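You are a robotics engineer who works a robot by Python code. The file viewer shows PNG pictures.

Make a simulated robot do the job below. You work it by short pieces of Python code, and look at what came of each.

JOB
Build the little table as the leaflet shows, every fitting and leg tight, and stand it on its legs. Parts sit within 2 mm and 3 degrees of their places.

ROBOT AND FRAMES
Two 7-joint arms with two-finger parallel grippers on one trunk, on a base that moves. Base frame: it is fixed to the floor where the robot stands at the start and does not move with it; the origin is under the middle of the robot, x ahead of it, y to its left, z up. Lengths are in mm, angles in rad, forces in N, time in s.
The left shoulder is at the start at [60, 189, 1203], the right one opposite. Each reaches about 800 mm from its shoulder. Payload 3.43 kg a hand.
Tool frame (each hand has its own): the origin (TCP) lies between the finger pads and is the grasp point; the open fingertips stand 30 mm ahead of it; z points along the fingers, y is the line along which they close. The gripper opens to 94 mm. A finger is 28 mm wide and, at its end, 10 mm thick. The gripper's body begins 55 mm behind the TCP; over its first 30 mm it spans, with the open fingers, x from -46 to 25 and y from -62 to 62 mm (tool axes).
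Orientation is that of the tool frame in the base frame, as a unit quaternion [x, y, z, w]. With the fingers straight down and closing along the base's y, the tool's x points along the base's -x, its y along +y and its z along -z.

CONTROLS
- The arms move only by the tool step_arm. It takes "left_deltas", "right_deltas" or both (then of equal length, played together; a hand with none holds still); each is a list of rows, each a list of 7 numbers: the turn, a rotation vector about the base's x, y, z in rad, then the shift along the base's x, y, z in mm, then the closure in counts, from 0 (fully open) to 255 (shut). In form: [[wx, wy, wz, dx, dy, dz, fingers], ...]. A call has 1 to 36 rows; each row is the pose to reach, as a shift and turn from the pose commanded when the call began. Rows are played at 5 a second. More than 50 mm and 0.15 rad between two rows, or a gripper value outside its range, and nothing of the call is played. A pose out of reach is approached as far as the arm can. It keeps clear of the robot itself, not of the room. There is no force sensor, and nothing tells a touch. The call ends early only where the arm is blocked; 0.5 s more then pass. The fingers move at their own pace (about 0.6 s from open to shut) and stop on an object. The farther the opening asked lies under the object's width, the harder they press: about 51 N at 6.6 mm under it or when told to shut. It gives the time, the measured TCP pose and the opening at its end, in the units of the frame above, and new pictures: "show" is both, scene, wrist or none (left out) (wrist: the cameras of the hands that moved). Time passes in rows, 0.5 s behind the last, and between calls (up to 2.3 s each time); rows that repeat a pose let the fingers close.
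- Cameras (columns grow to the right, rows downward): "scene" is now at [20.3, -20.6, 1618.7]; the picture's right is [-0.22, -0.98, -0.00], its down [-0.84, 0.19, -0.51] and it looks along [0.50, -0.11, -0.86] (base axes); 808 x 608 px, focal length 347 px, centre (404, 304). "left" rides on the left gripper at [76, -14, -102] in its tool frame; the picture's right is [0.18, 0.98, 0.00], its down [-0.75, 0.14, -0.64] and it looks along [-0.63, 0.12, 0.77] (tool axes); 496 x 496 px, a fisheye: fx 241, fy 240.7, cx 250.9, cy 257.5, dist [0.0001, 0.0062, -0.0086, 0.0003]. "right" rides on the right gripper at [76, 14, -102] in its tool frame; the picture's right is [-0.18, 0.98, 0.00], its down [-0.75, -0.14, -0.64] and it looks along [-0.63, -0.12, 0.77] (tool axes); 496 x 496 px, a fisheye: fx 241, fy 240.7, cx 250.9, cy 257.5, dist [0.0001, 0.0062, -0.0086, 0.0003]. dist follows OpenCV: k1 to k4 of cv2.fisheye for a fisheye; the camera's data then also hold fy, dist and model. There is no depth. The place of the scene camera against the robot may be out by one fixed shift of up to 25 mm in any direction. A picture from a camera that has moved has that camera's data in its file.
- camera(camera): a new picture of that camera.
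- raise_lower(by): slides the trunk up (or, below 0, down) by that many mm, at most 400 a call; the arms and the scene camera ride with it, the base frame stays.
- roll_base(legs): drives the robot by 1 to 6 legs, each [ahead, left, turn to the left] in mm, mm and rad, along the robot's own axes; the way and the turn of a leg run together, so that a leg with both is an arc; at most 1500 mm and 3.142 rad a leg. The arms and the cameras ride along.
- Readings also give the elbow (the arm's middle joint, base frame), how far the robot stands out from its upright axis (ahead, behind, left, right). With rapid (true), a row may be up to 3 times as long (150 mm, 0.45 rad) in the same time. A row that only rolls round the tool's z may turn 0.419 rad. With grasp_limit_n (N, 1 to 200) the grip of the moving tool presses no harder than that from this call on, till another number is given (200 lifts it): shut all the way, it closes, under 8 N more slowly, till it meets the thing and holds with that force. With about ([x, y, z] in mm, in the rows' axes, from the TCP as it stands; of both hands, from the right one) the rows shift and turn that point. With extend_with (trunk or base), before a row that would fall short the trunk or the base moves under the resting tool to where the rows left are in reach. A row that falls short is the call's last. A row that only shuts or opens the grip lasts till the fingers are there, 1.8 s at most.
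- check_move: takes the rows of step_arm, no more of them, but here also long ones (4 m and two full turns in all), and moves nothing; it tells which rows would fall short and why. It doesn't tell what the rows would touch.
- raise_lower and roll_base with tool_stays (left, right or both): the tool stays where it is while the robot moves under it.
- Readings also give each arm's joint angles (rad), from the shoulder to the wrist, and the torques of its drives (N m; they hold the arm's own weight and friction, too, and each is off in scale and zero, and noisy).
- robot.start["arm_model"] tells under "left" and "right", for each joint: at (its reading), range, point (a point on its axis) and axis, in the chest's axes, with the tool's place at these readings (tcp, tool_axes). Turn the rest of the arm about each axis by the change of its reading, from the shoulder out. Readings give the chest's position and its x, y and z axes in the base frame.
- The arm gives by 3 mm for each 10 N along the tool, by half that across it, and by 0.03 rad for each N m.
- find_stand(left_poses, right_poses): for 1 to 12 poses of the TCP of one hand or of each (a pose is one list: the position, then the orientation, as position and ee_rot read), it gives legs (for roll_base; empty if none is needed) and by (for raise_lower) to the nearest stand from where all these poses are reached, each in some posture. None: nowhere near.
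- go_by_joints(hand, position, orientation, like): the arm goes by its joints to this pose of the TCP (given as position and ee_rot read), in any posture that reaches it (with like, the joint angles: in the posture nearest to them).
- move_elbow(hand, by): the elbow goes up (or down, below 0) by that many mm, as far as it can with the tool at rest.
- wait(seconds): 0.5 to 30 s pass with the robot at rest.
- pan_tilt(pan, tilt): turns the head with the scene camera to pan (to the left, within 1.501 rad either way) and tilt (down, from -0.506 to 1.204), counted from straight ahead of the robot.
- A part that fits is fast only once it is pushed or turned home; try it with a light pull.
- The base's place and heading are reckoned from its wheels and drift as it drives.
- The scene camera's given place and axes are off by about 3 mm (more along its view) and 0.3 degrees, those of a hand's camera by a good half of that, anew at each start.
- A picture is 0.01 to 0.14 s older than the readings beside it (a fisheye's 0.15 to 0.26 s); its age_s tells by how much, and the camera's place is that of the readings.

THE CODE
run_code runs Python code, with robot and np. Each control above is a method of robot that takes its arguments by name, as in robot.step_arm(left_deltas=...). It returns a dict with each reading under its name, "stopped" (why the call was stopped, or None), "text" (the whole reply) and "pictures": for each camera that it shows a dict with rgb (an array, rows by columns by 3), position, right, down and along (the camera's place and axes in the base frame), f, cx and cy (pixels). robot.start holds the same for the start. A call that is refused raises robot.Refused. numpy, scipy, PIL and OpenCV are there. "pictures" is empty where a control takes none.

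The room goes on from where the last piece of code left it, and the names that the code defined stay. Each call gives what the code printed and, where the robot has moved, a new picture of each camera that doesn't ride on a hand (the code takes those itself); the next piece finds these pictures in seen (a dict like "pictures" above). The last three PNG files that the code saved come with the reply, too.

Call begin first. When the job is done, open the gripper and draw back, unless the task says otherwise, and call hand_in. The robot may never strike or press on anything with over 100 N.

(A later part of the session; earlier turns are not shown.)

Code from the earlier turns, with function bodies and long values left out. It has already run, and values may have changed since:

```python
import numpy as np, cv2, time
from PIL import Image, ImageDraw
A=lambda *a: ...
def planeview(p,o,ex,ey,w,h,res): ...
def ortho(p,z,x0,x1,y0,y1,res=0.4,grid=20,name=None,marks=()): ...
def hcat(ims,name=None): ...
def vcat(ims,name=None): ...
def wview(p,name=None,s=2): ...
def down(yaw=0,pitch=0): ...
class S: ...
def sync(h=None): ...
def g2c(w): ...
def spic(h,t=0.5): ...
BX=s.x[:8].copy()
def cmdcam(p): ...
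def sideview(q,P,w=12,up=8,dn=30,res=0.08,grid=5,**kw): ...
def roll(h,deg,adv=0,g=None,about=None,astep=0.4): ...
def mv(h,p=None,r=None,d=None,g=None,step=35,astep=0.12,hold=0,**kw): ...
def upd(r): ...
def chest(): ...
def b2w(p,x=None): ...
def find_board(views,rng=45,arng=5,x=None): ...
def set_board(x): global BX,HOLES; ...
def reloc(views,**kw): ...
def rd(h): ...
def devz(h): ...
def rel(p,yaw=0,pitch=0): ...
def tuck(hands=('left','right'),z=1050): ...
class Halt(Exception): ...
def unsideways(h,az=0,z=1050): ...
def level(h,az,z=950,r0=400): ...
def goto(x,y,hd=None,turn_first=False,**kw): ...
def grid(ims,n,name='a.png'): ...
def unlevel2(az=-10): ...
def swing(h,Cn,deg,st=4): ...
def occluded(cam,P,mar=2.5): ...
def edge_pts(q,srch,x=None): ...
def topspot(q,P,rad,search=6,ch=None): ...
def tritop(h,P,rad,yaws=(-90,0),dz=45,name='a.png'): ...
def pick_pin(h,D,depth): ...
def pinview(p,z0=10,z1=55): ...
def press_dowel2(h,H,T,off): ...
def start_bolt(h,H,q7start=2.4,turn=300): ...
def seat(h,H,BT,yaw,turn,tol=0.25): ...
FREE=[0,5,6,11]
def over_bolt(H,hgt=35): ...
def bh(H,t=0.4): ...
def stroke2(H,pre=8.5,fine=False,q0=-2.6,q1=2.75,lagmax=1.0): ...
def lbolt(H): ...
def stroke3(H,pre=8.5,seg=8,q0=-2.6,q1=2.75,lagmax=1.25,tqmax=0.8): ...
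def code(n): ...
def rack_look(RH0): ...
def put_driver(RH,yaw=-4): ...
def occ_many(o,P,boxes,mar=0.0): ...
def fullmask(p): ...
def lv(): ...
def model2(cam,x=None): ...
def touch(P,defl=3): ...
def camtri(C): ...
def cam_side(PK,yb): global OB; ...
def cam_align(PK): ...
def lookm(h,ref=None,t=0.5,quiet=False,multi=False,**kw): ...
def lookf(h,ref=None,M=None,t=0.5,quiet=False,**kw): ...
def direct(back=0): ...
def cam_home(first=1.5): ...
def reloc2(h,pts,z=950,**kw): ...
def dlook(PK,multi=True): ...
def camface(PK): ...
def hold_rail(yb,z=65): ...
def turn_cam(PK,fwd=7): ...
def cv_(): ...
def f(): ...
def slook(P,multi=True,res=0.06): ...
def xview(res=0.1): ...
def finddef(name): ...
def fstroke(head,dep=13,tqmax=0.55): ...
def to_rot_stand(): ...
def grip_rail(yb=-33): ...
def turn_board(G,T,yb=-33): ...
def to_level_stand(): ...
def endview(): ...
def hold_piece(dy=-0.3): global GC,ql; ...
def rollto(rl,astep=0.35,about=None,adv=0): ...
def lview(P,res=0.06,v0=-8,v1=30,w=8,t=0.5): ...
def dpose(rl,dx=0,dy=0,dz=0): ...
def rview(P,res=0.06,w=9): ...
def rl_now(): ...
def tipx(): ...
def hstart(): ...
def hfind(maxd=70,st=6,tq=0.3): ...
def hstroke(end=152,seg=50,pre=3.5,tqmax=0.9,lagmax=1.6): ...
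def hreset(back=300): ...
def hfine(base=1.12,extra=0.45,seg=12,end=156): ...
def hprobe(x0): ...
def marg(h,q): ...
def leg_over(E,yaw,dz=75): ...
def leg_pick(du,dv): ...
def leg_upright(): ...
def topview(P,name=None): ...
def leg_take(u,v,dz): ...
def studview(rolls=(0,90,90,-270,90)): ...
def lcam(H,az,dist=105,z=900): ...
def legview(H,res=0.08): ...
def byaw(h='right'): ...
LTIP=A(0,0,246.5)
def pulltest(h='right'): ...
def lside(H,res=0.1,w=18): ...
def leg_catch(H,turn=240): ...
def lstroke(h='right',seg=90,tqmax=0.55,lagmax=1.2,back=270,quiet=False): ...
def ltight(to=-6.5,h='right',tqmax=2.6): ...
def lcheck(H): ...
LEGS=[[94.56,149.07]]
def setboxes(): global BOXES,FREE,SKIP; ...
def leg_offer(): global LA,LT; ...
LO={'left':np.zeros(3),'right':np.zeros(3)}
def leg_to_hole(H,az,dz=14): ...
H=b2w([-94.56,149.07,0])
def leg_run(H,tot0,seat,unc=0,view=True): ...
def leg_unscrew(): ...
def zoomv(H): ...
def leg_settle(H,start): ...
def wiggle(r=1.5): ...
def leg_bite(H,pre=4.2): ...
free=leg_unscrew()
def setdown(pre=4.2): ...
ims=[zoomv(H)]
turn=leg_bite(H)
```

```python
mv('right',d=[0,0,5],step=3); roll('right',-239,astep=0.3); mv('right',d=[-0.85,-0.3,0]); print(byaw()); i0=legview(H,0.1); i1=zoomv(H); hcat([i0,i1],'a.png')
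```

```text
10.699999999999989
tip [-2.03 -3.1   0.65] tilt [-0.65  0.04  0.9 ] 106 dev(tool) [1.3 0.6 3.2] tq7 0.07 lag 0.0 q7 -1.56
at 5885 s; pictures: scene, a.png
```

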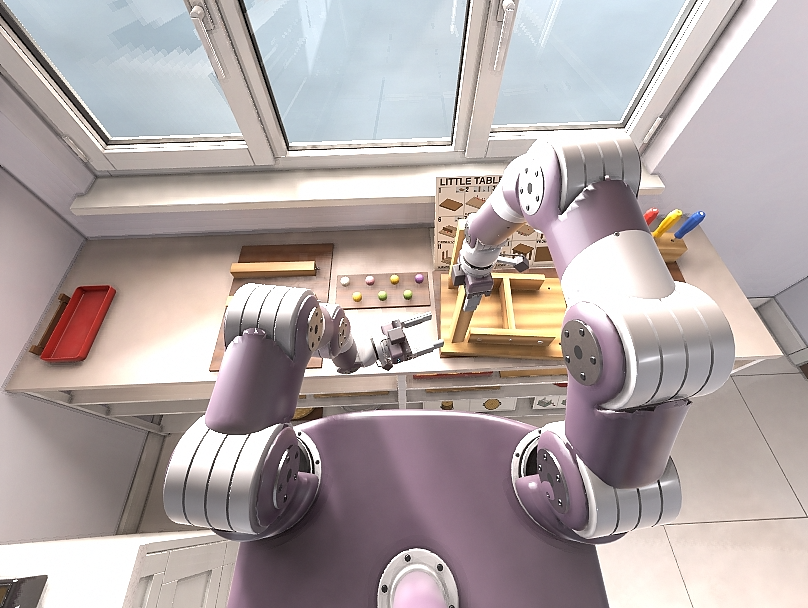

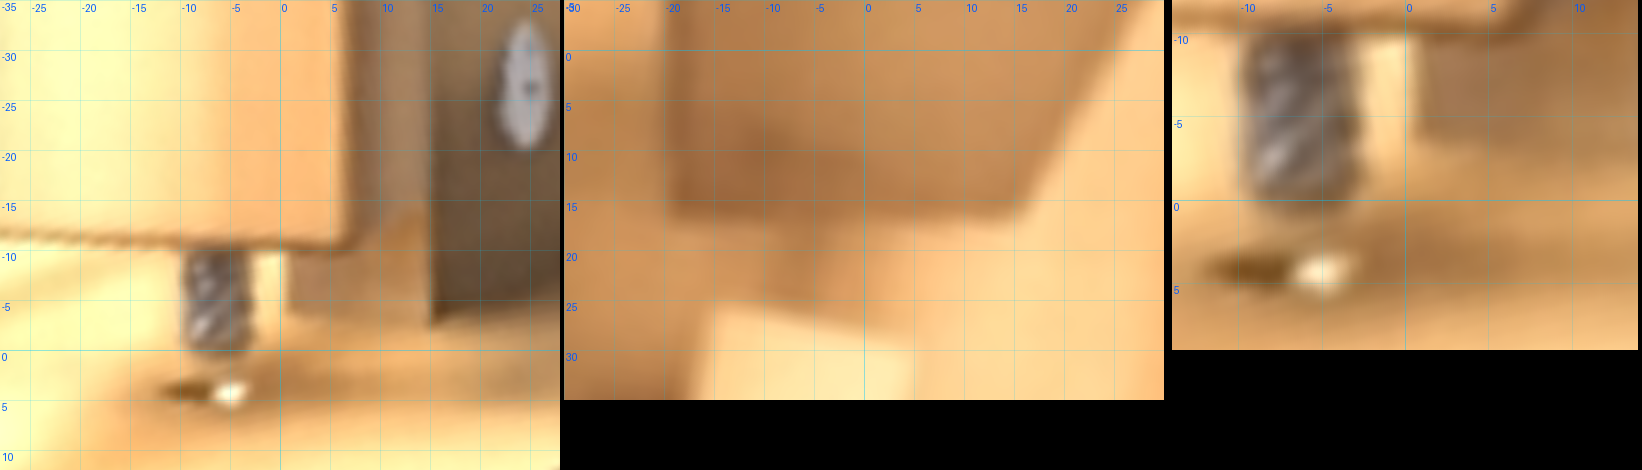

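```python
mv('right',d=[1.9,0.0,0]); i0=zoomv(H); setdown(); i1=zoomv(H); hcat([i0,i1],'a.png')
```

```text
d0 -2.2 dev(tool) [-0.3  0.5 -1.1] tq7 0.05 lag 0.1 q7 -1.56
at 5890 s; pictures: scene, a.png
```

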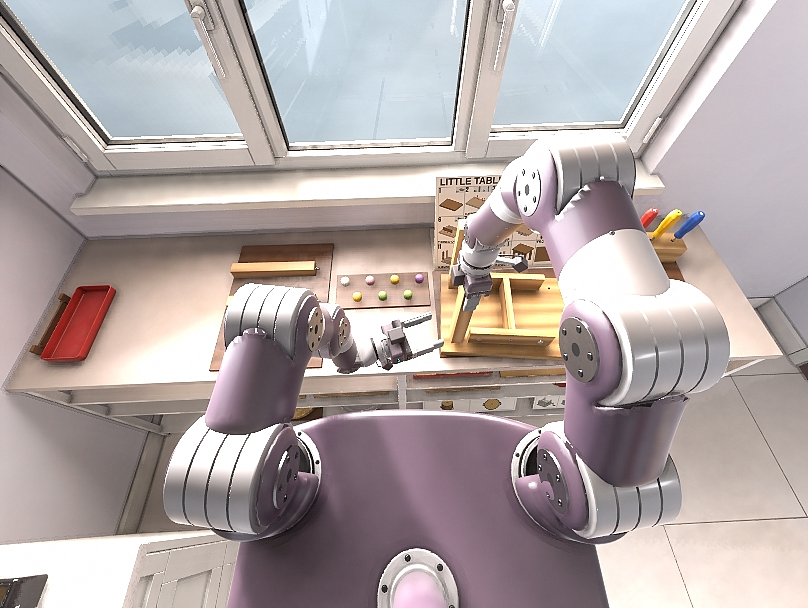

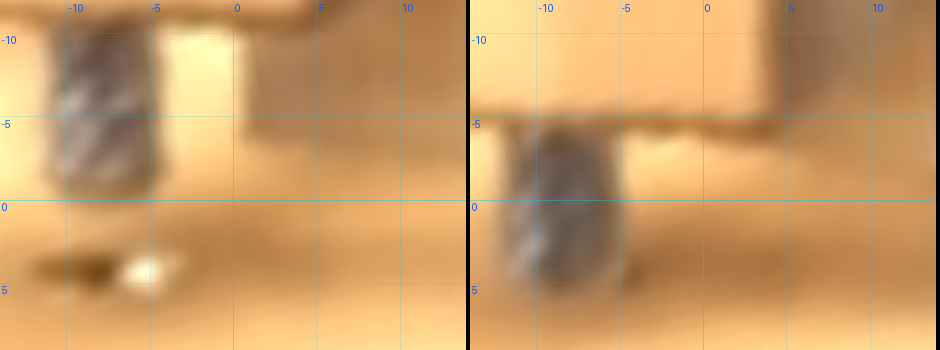

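```python
mv('right',d=[-0.3,-0.1,-1.6]); turn=leg_bite(H,4.8)
if turn: print(leg_run(H,turn,3330,150))
```

```text
dev(tool) [ 0.5 -0.7 -2.4] tq7 0.07 lag 0.0 q7 2.59
pull -4.5
239 True
39.9 tot 509 yaw 41.7 [(0.3, 0.08), (0.0, 0.05)] [-0.5  0.7  2.8]
40.0 tot 1589 yaw 41.7 [(0.0, 0.01), (0.0, 0.01)] [-0.3  0.5  2.7]
39.8 tot 2669 yaw 41.7 [(-0.1, 0.1), (-0.2, 0.14)] [-0.2  0.1  1.1]
39.9 tot 3341 yaw -0.3 [(0.1, 0.09), (-0.1, 0.07), (-2.9, 1.56)] [ 1.2 -0.1  3.4]
1
at 6024 s; pictures: scene, b.png
```

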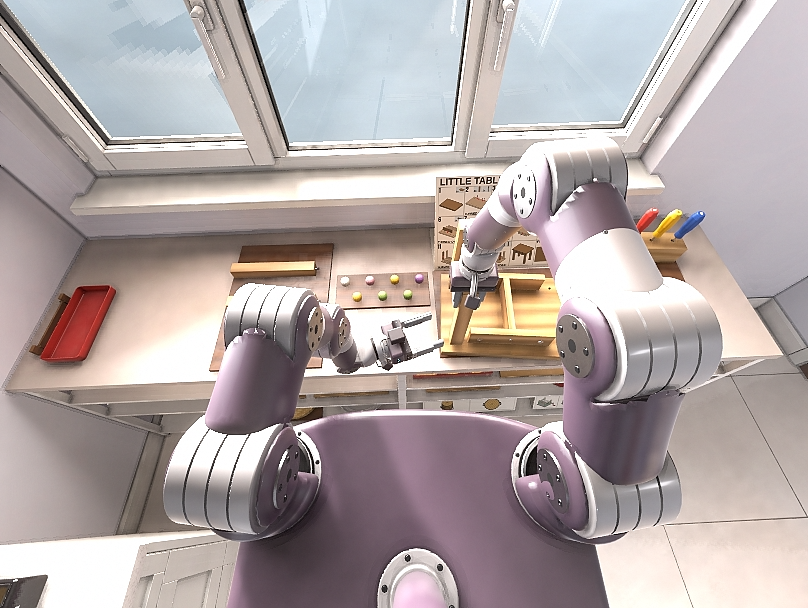

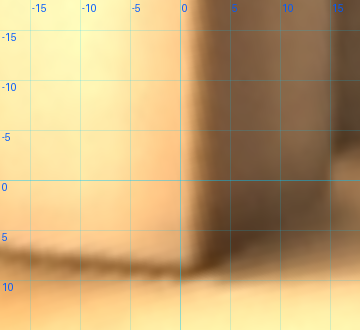

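```python
ltight(-7.8); i0,q=lcheck(H); hcat([i0,wview(q,s=1.7)],'a.png')
```

```text
[(-1.8, -3.1, 1.65, 40.0), (-3.3, -3.6, 1.73, 40.1), (-4.8, -3.7, 2.06, 40.7), (-6.3, -3.8, 2.05, 40.8), (-7.8, -3.9, 2.15, 41.1)]
[(-6.3, -2.0, 1.09), (-4.8, -0.9, 0.44), (-3.3, -0.7, 0.49), (-1.8, -0.3, 0.14)]
right n 135 177 res 0.17 rel [ 468.52  -93.02 1074.69] true-cmd [-7.93 -8.12 -1.38] rot [0.26 0.27 1.17] read-cmd [-0.2 -0.2 -2.3] w 70.2
at 6031 s; pictures: scene, a.png
```

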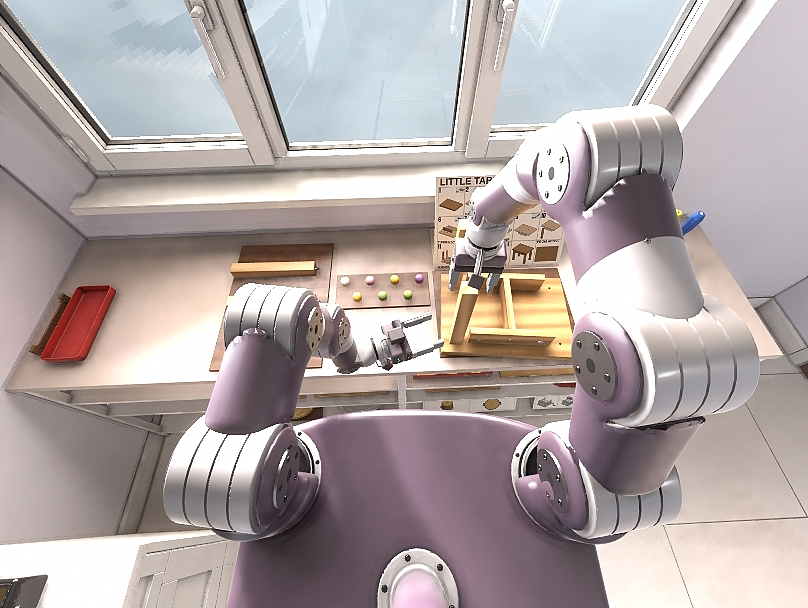

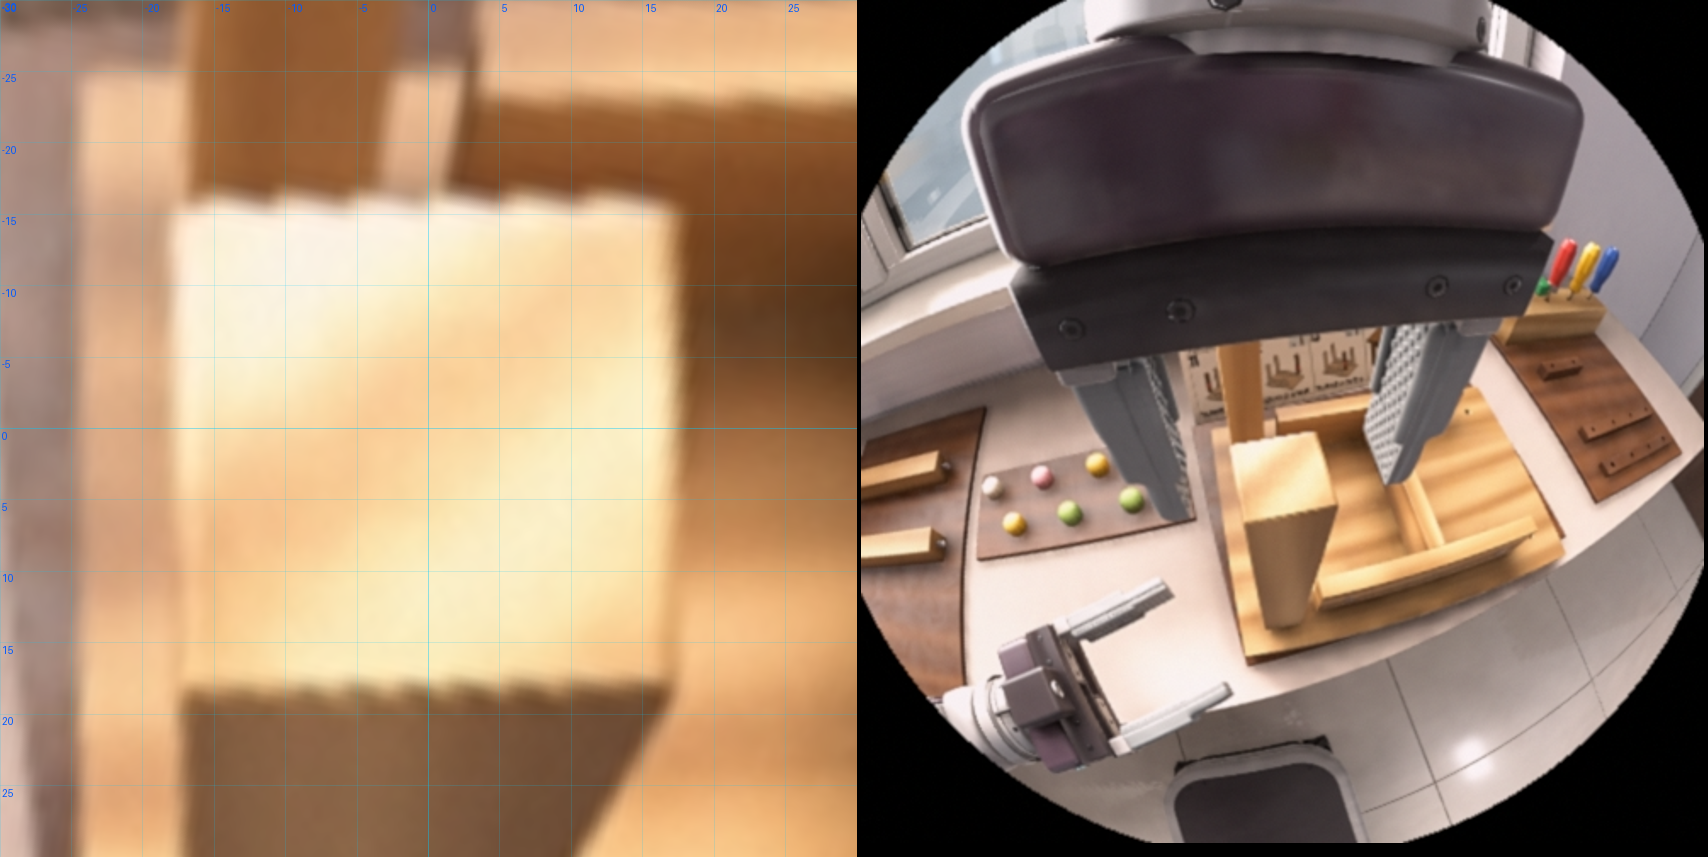

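```python
LEGS.append([-94.56,149.07]); setboxes(); print(FREE)
mv('right',[S.cp['right'][0],S.cp['right'][1],1130]); 
vs=[]
for P,r in ((A(500,-230,1130),down(0,0)),(A(470,-280,1130),down(0,3))):
    mv('right',P,r); vs.append(spic('right'))
x=BX.copy(); x[0]+=5; x[1]+=3; x[3]-=0.8; x=find_board(vs,rng=12,arng=2,x=x); print(x[:4],BX[:4]); set_board(x)
mv('left',d=S.cr['left'].apply([0,0,-50])+A(0,0,70))
p,r=rel([330,-200,1170]); mv('right',p,r,astep=0.14)
unsideways('left',3,1000)
goto(125,250,0); upd(robot.raise_lower(by=1215-chest()[0][2])); sync(); print(S.cp)
mv('left',[600,410,920],down(90,0),astep=0.14,g=g2c(52)); A2=cmdcam(spic('left')); ortho(A2,787,540,790,280,480,0.3,20,'a.png')
```

```text
[5, 11]
coarse [ 0.66  6.    0.   -1.  ]
[[-2.33  2.75  3.29  0.68  2.   33.  ]
 [-4.82  0.48  3.24  0.75  2.   31.  ]]
[ 568.526 -239.509  778.806   -2.486] [ 561.101 -244.129  775.54    -1.405]
board [ 568.53 -239.51  778.81   -2.49]
left [ 0.05  0.53  0.81  1.32 -0.01  0.48  0.01]
base [127.213 246.058  -0.005] chest [189.6, 162.8, 1288.8]
{'left': array([585.057, 457.118, 925.943]), 'right': array([ 454.863,   45.413, 1094.243])}
at 6052 s; pictures: scene, a.png
```

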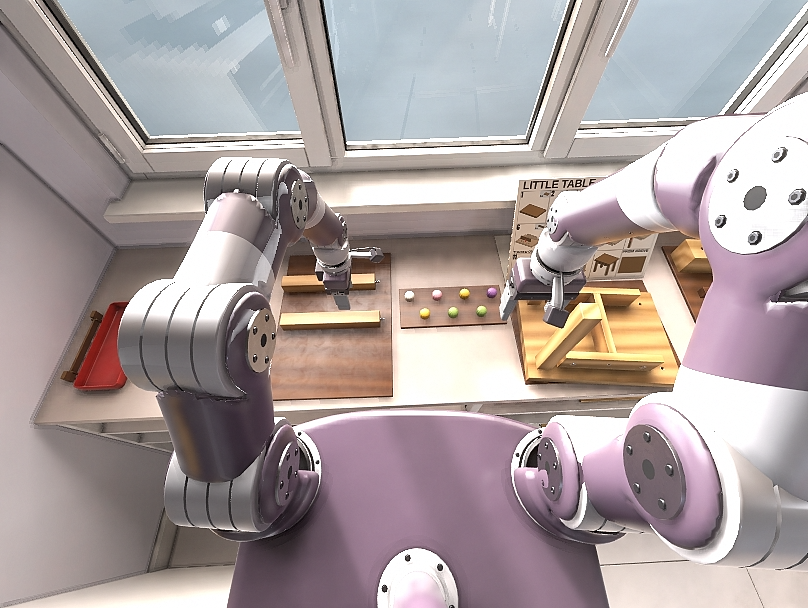

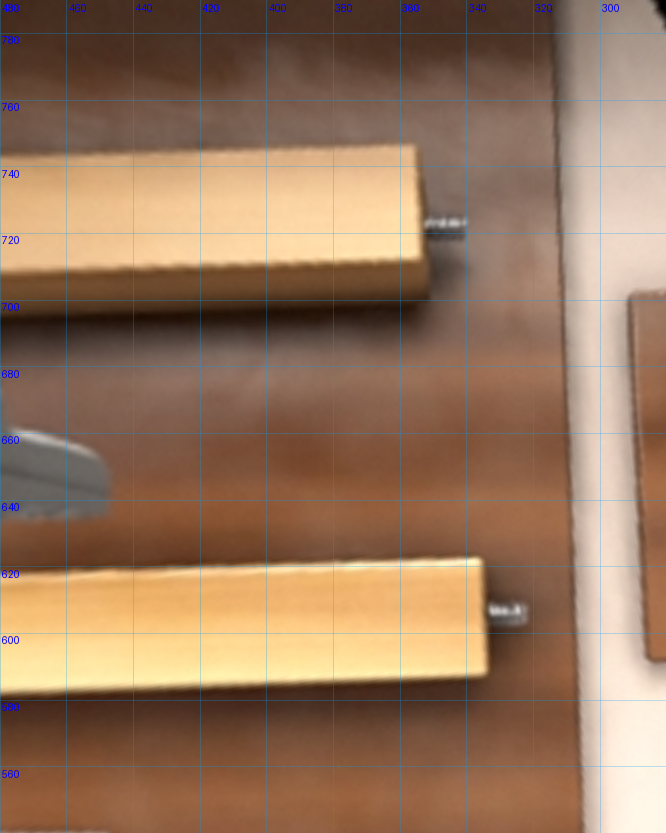

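```python
x=BX.copy(); x[2]=775.5; set_board(x)
q=leg_over(A(605.0,334.6),92.0); print(S.q['left'])
```

```text
board [ 568.53 -239.51  775.5    -2.49]
[ 0.042  0.77   0.773  1.166 -0.012  0.435  1.576]
at 6054 s; pictures: scene, a.png
```

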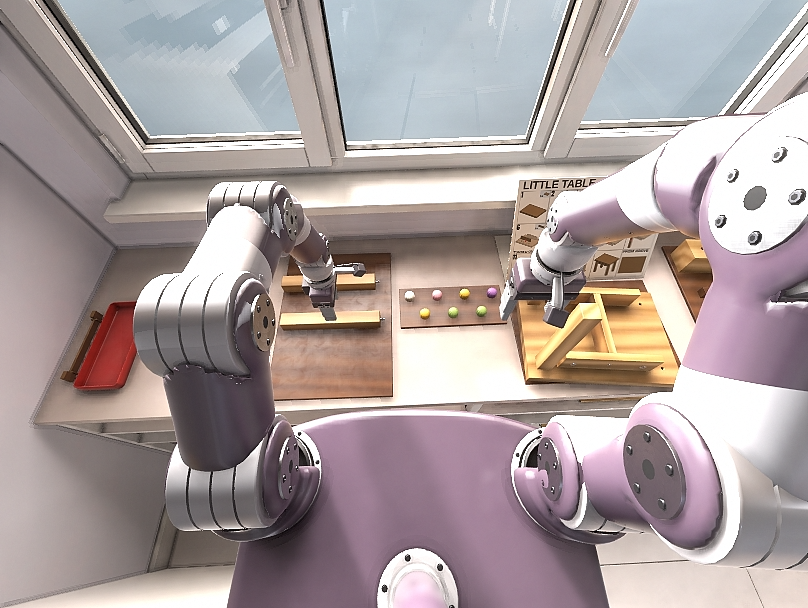

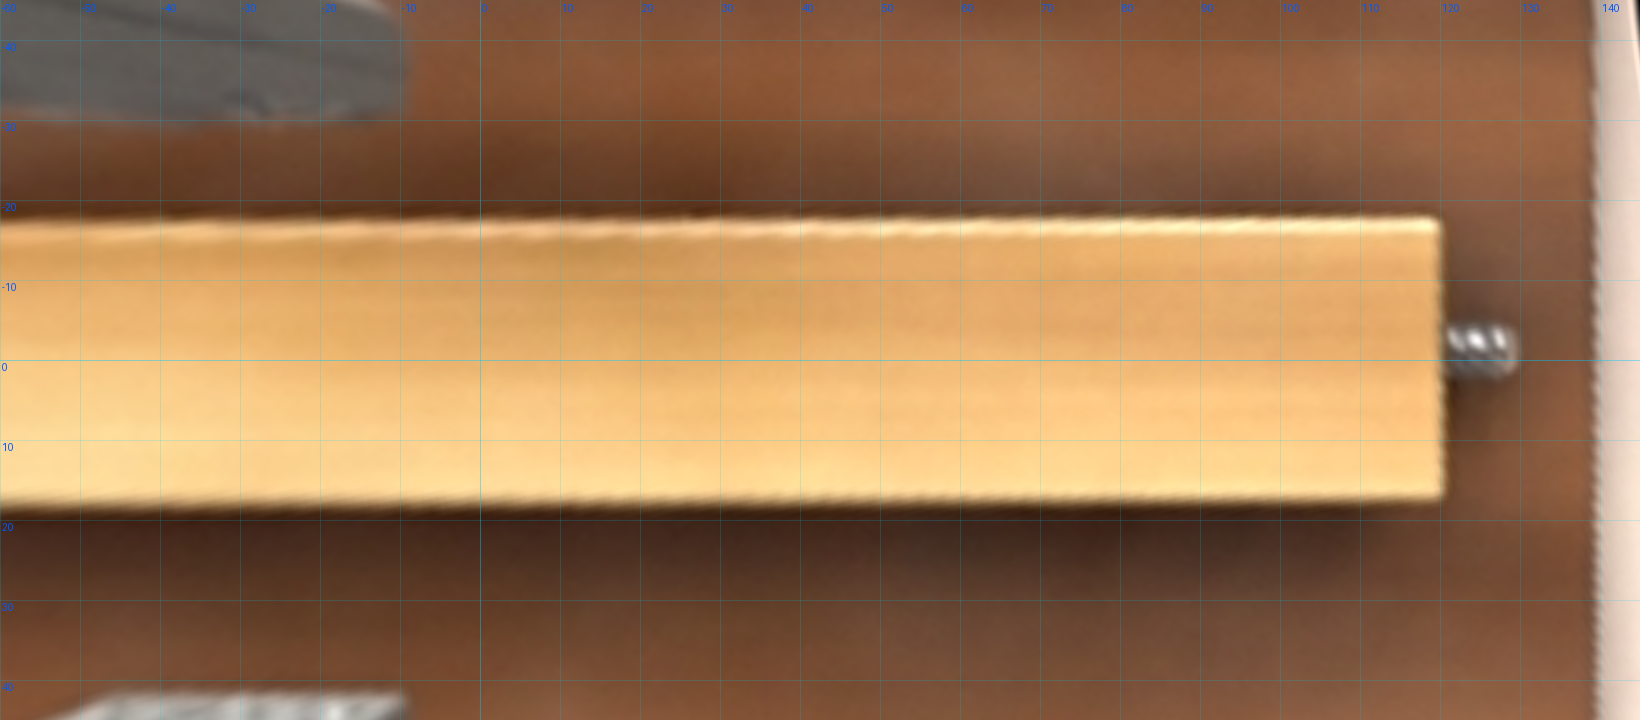

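```python
leg_pick(0.3,0.3); leg_offer()
```

```text
dev(tool) [1.1 0.2 0.6] tq7 0.04 lag -0.1 q7 1.58
w 40.2 dev(tool) [1.1 0.4 0.5] tq7 0.21 lag -0.1 q7 1.58
40.2
[-0.17  0.06  1.18  1.44  0.08  0.03 -0.08]
[-0.16  0.03  1.6   1.14 -0.02 -0.5   0.01]
[-0.17  0.59  1.46  0.96 -0.01 -1.18  0.  ]
[ 0.07  1.05  1.4   0.65 -0.86 -1.54  0.02]
at 6081 s; pictures: scene, a.png
```

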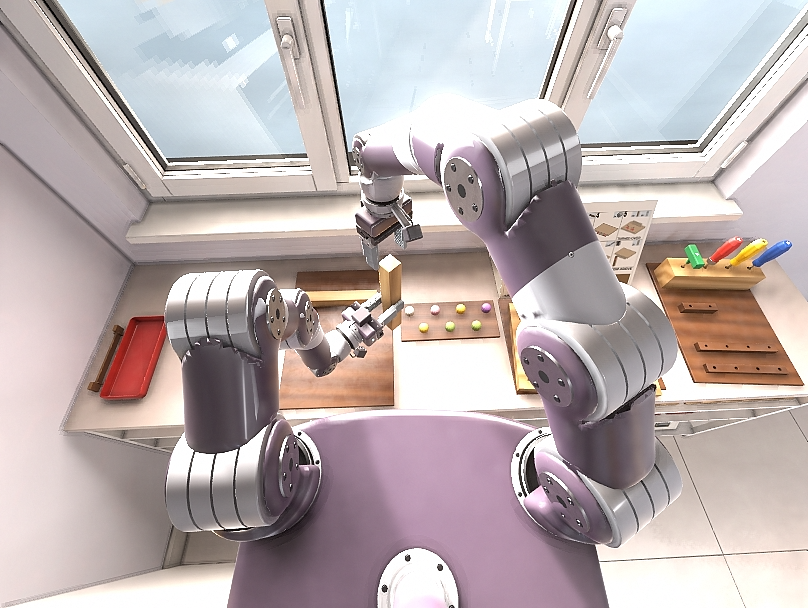

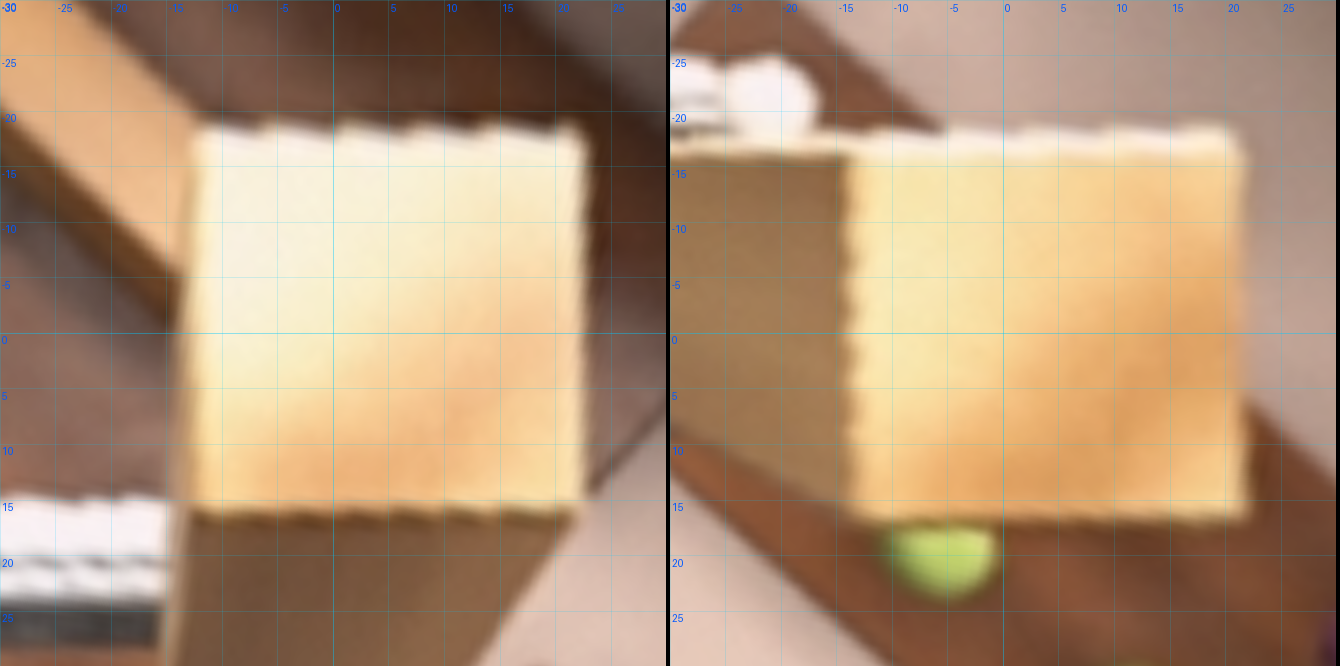

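```python
leg_take(4.6,-0.9,-0.5); mv('left',d=[0,0,-75]); studview((0,90,90,-270)); Image.open('a.png').save('b.png')
def to_right_side(bx,by,hd=30):
    p,r=rel([345,-200,1130],0); mv('right',p,r,astep=0.14); mv('left',d=[0,0,120]); unsideways('left',0,1060); tuck(('left',),1120)
    goto(-30,170,0); goto(-30,-480,0); goto(bx,by,hd); LO['left']=np.zeros(3); LO['right']=np.zeros(3); print(S.cp)
to_right_side(75,-555)
vs=[]
for P,r in ((A(540,-400,1115),down(20,0)),(A(560,-350,1115),down(50,0))):
    mv('right',P,r); vs.append(spic('right'))
reloc(vs); T,R,q=lookm('right',multi=True,dbg='a.png')
```

```text
dev(tool) [ 0.6  2.2 -0.7] tq7 0.07 lag -0.1 q7 -0.25
w 40.0 dev(tool) [ 0.6  2.5 -0.7] tq7 0.00 lag -0.1 q7 -0.27 dev(tool) [-0.6  0.9 -0.6] tq7 0.04 lag 0.1 q7 0.03
dev(tool) [-0.9  2.2  0.6] tq7 0.14 lag 0.1 q7 -0.27 {'left': 70.0, 'right': 40.0}
left [ 0.01  0.71  0.36  1.66  0.01  0.41 -0.01]
base [-33.428 172.767  -0.003] chest [19.9, 164.8, 1336.3]
base [ -28.974 -473.149   -0.012] chest [-266.5, -418.7, 1335.1]
base [  73.004 -554.189    0.55 ] chest [-207.5, -533.7, 1335.9]
{'left': array([ 288.704, -202.118, 1120.043]), 'right': array([ 474.533, -557.255, 1131.043])}
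coarse [  0.73   3.   -12.    -1.5 ]
[[-1.65 -0.59  0.7  -0.15  1.   37.  ]
 [-0.02 -0.34  0.14  0.13  2.   35.  ]]
drift [  2.17 -12.47   0.42  -1.51] base [  78.987 -554.754    0.554]
right n 119 155 res 0.14 rel [ 560.79 -337.71 1114.36] true-cmd [ 0.37  0.07 -0.22] rot [-0.04  0.18 -0.22] read-cmd [-1.4  4.  -1.6] w 40.0
at 6125 s; pictures: scene, b.png, a.png
```

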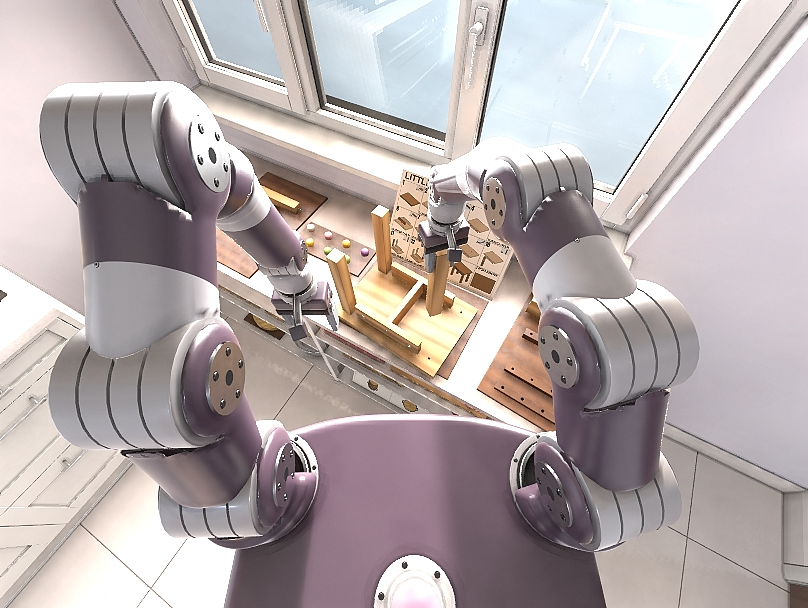

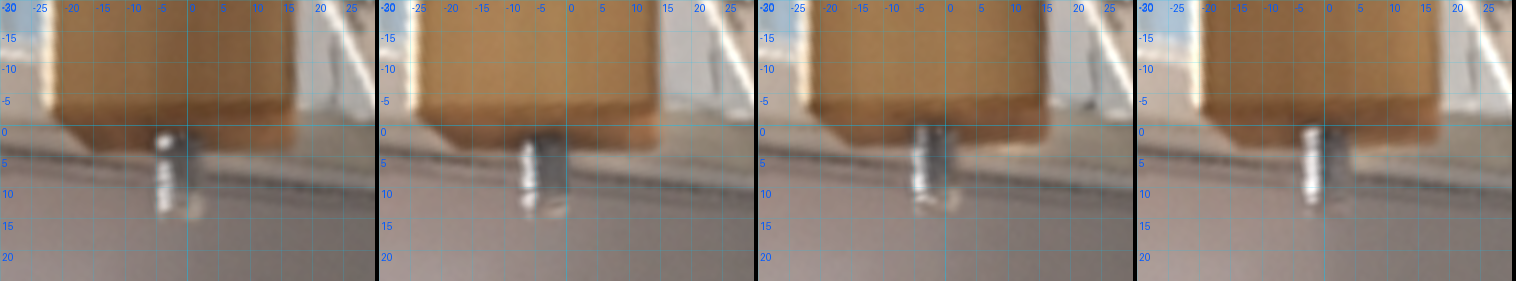

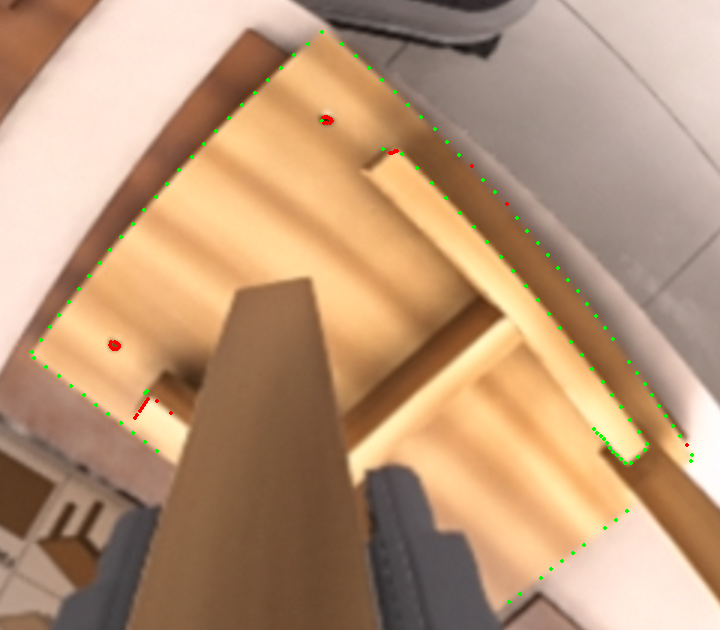

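```python
def leg_to_hole2(H,az,dist=115,dz=8,laz=-5):
    mv('right',A(H[0],H[1],1135),down(BX[3]+90,0)); upd(robot.raise_lower(by=1262-chest()[0][2])); sync()
    mv('right',H+A(0,0,246.5+dz+10),down(BX[3]+90,0),step=10); T,R,q=lookm('right',multi=True,quiet=True); e=H+A(0,0,dz)-(T+R.apply(LTIP)); print(e.round(1),np.degrees((R*S.cr['right'].inv()).as_rotvec()).round(2))
    if np.abs(e[:2]).max()>9: raise Halt('fit')
    mv('right',d=e,step=6)
    level('left',laz,1000,S.lr); lcam(H,az,dist)
    i0=legview(H,0.1); print(S.q['right'][6]); roll('right',-101.5 if S.q['right'][6]>-1.0 else -11.5,astep=0.3); print(byaw(),S.q['right'][6]); i1=legview(H,0.1); vcat([i0,i1],'a.png')
S.lr=380; H=b2w([94.56,-149.07,0]); print(H); leg_to_hole2(H,8)
```

```text
[ 656.53  -392.541  775.5  ]
[ -3.2   3.  -10.9] [0.01 0.22 0.1 ]
left [-0.64  0.8   1.    1.52 -0.   -1.57 -0.  ]
[-0.79  1.44  0.76  0.89  0.37 -1.52 -0.02]
tip [-1.07  0.7   7.83] tilt [0.28 0.36 0.18] 39 dev(tool) [ 0.1 -1.4  1.6] tq7 0.08 lag -0.3 q7 -0.93
-0.929
11.5 -2.69
tip [0.98 1.37 6.43] tilt [-0.01  0.26  0.34] 92 dev(tool) [1.8 0.  1.7] tq7 0.08 lag -0.0 q7 -2.69
at 6142 s; pictures: scene, a.png
```

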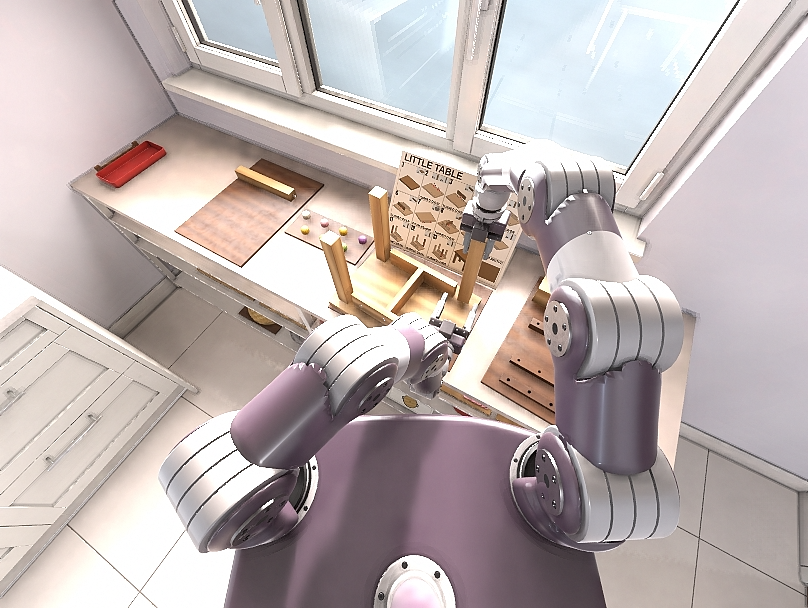

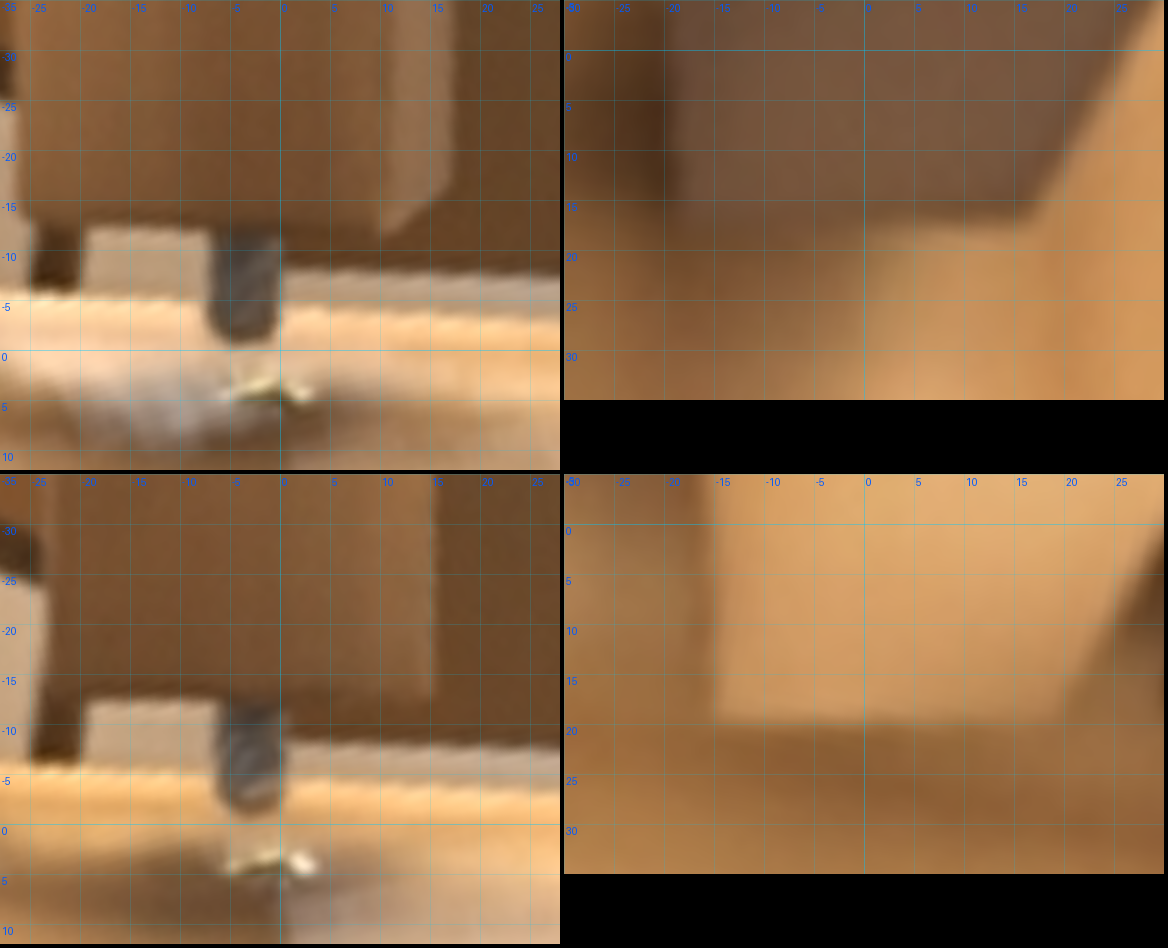

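```python
def zoomv(H): return sideview(cmdcam(spic('left')),H,14,13,8,0.07)[0]
mv('right',d=[-1.3,-2.1,-2.5],step=2); ims=[zoomv(H)]; setdown(); ims.append(zoomv(H))
mv('right',d=[0,0,9],step=3); mv('right',d=[-0.15,0.7,0]); ims.append(zoomv(H)); mv('right',d=[0,0,-9],step=2); ims.append(zoomv(H)); print(rd('right')); hcat(ims,'a.png')
```

```text
d0 -1.6 dev(tool) [ 2.8 -0.5 -3.1] tq7 0.11 lag -0.0 q7 -2.69
dev(tool) [ 2.3 -0.8 -4.2] tq7 0.05 lag -0.0 q7 -2.69
at 6151 s; pictures: scene, a.png
```

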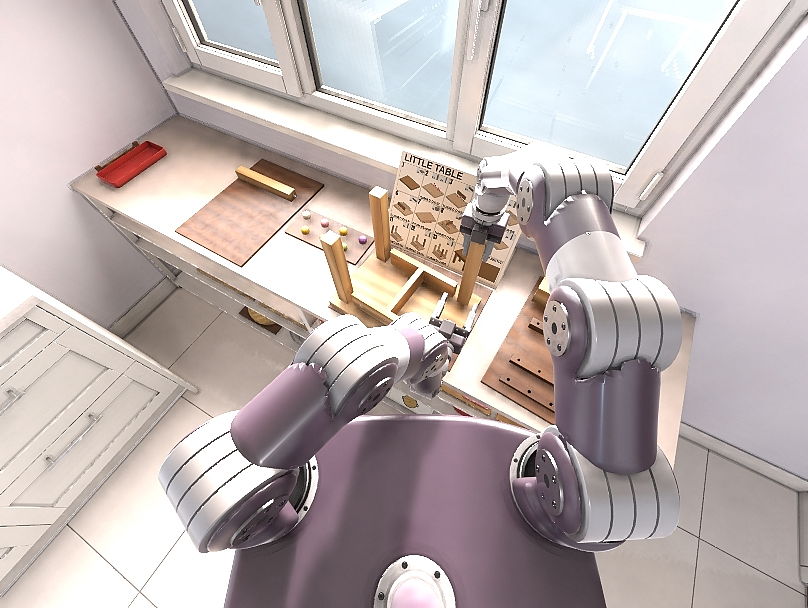

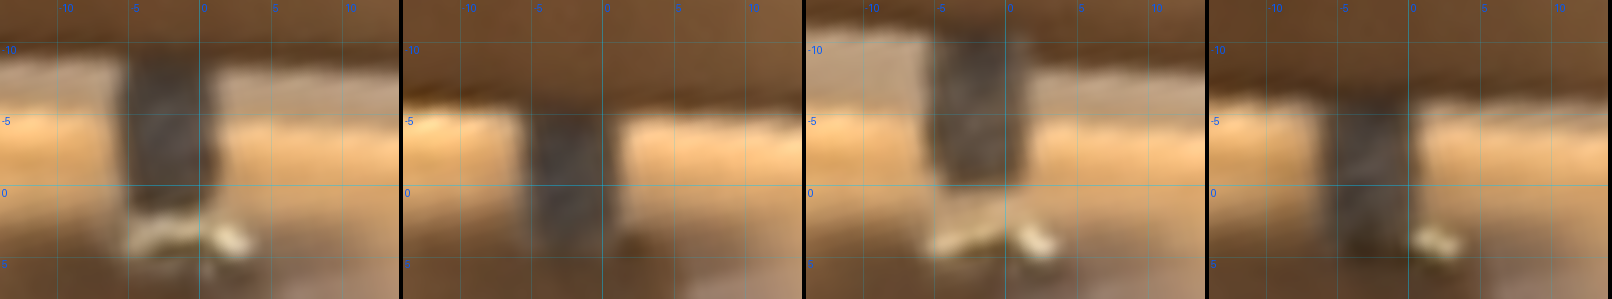

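```python
mv('right',d=[0,0,9],step=3); mv('right',d=[0.2,-0.95,0]); i0=zoomv(H); mv('right',d=[0,0,-9],step=2); i1=zoomv(H); print(rd('right')); hcat([ims[1],i0,i1],'a.png')
```

```text
dev(tool) [ 0.8 -0.6 -2. ] tq7 0.04 lag -0.0 q7 -2.69
at 6154 s; pictures: scene, a.png
```

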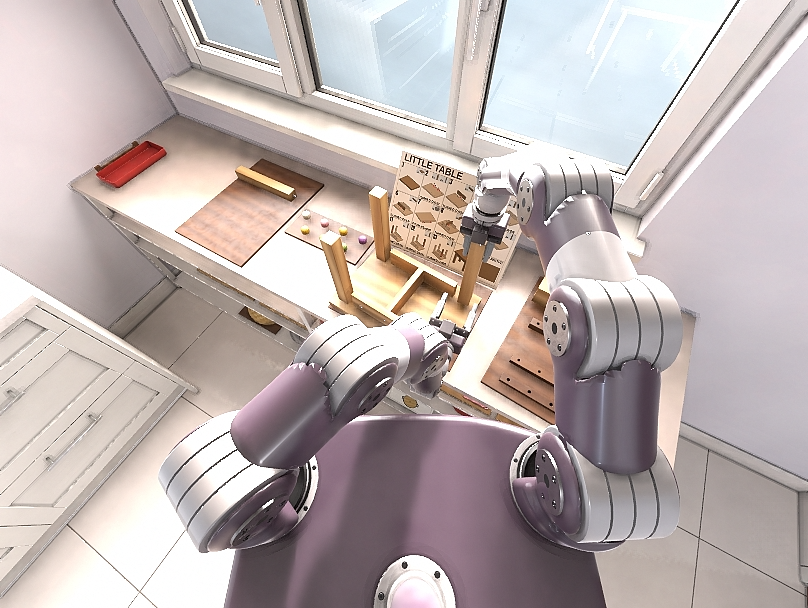

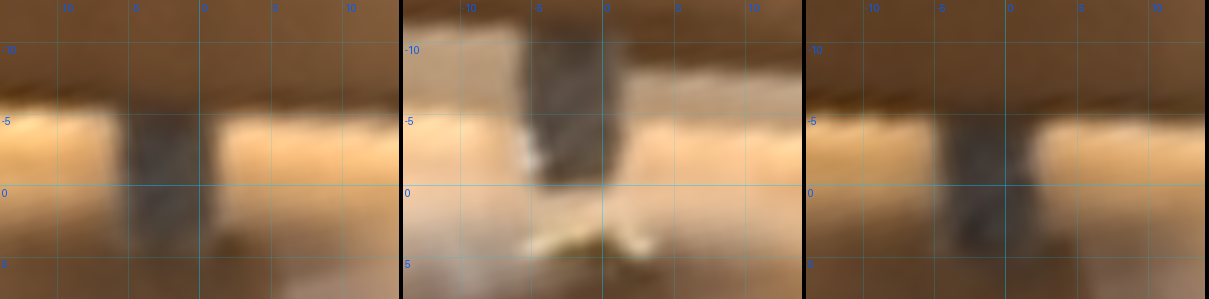

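```python
def level_of(H,u0=3.5,u1=9,v0=-9,v1=-1):
    q=cmdcam(spic('left')); im,rs=sideview(q,H,14,13,8,0.07); ex=A(rs[0],rs[1],0); ex/=np.linalg.norm(ex)
    g=planeview(q,A(H)+ex*u0+A(0,0,-v0),ex,[0,0,-1],u1-u0,v1-v0,0.05).astype(float).mean(2).mean(1); d=np.convolve(np.gradient(g),np.ones(9)/9,'same'); d[:6]=0; d[-6:]=0
    k=int(d.argmax()); w=np.clip(d[max(k-14,0):k+15],0,None)**2; return v0+0.05*(np.arange(max(k-14,0),max(k-14,0)+len(w))@w/w.sum()),im
deep,im=level_of(H); print('deep',deep); ims=[im]
for k in range(5):
    mv('right',d=[0,0,9],step=3); mv('right',d=[-0.05,0.25,0]); mv('right',d=[0,0,-9],step=2); l,im=level_of(H); ims.append(im); print(k,round(deep-l,2),rd('right'))
    if deep-l>0.35: break
hcat(ims[-4:],'a.png')
```

```text
deep -4.41360267918039
0 0.08 dev(tool) [ 0.7 -0.5 -1.7] tq7 0.07 lag -0.0 q7 -2.69
1 0.1 dev(tool) [ 2.  -0.8 -2.1] tq7 0.09 lag 0.1 q7 -2.69
2 0.0 dev(tool) [ 1.1 -0.6 -1.8] tq7 0.09 lag 0.1 q7 -2.69
3 0.09 dev(tool) [ 2.1 -0.6 -1.9] tq7 0.08 lag -0.0 q7 -2.69
4 0.53 dev(tool) [ 1.6 -1.2 -2.7] tq7 0.06 lag -0.1 q7 -2.69
at 6171 s; pictures: scene, a.png
```

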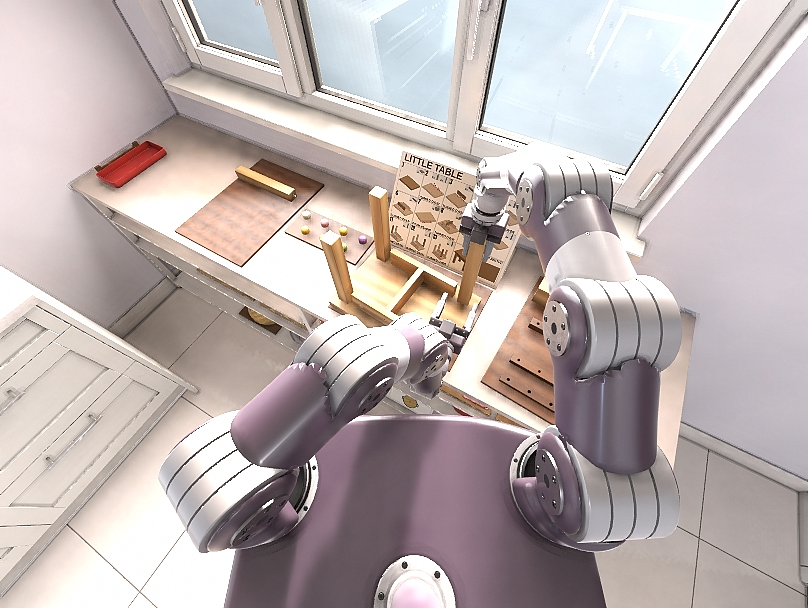

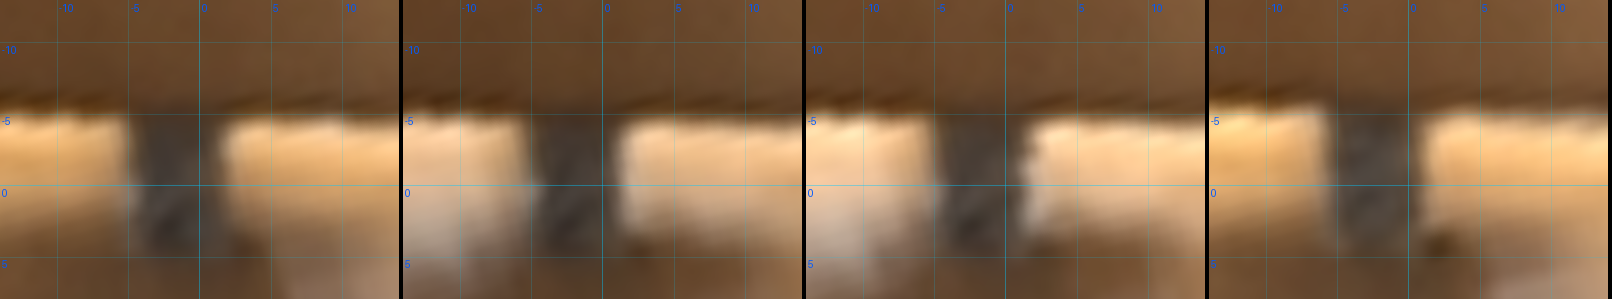

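```python
mv('right',d=[0.1,-0.5,-0.6]); l,im=level_of(H); print(deep-l)
if deep-l>0.35:
    turn=leg_bite(H,4.6)
    if turn: print(leg_run(H,turn,3330,150))
```

```text
0.35524857773219765
dev(tool) [ 0.8  1.3 -1.5] tq7 0.12 lag -0.1 q7 2.62
pull -4.4
304 True
39.8 tot 574 yaw -22.5 [(0.0, 0.06), (-0.1, 0.05)] [0.9 1.9 2.4]
39.8 tot 1654 yaw -22.5 [(0.1, 0.12), (0.1, 0.09)] [0.7 1.5 1.6]
40.0 tot 2734 yaw -22.5 [(0.0, 0.1), (0.1, 0.1)] [0.6 2.4 2.4]
39.6 tot 3346 yaw -4.5 [(-0.0, 0.14), (-0.3, 0.2), (-3.6, 1.74)] [-0.1 -1.8  1. ]
1
at 6309 s; pictures: scene, b.png
```

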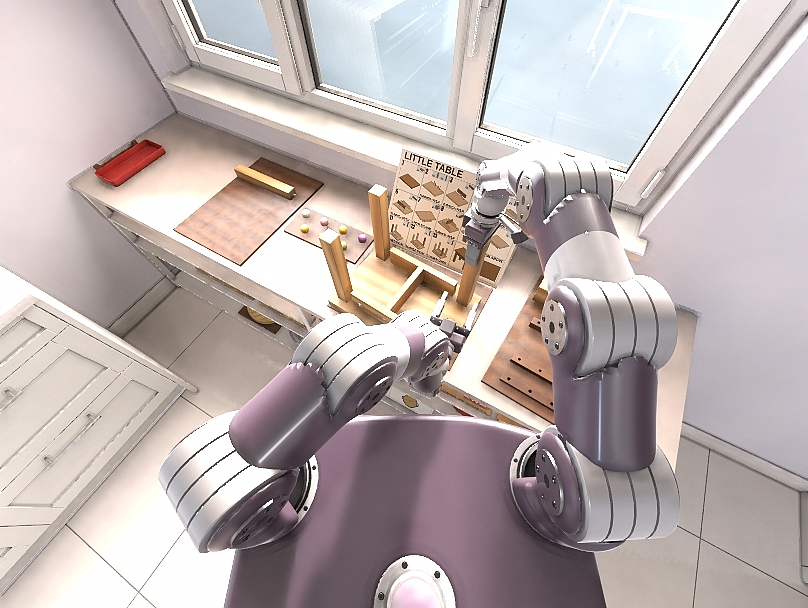

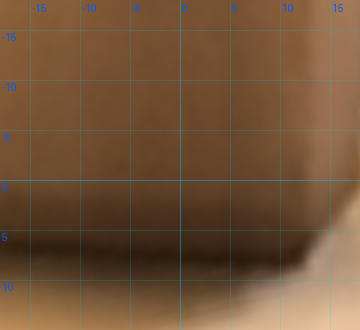

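```python
ltight(-8.3); i0,q=lcheck(H); hcat([i0,wview(q,s=1.7)],'a.png')
```

```text
[(-6.0, -3.7, 1.88, 40.8), (-7.5, -3.7, 2.04, 40.5), (-8.3, -3.7, 2.08, 40.6)]
[(-6.8, -2.1, 1.25), (-5.3, -0.6, 0.54), (-3.8, -0.5, 0.49), (-2.3, 0.4, -0.13)]
right n 60 88 res 0.24 rel [ 658.77 -385.18 1080.79] true-cmd [ 6.81  6.   -0.36] rot [-0.08  0.75  0.38] read-cmd [ 2.4 -0.3 -1.9] w 70.1
at 6315 s; pictures: scene, a.png
```

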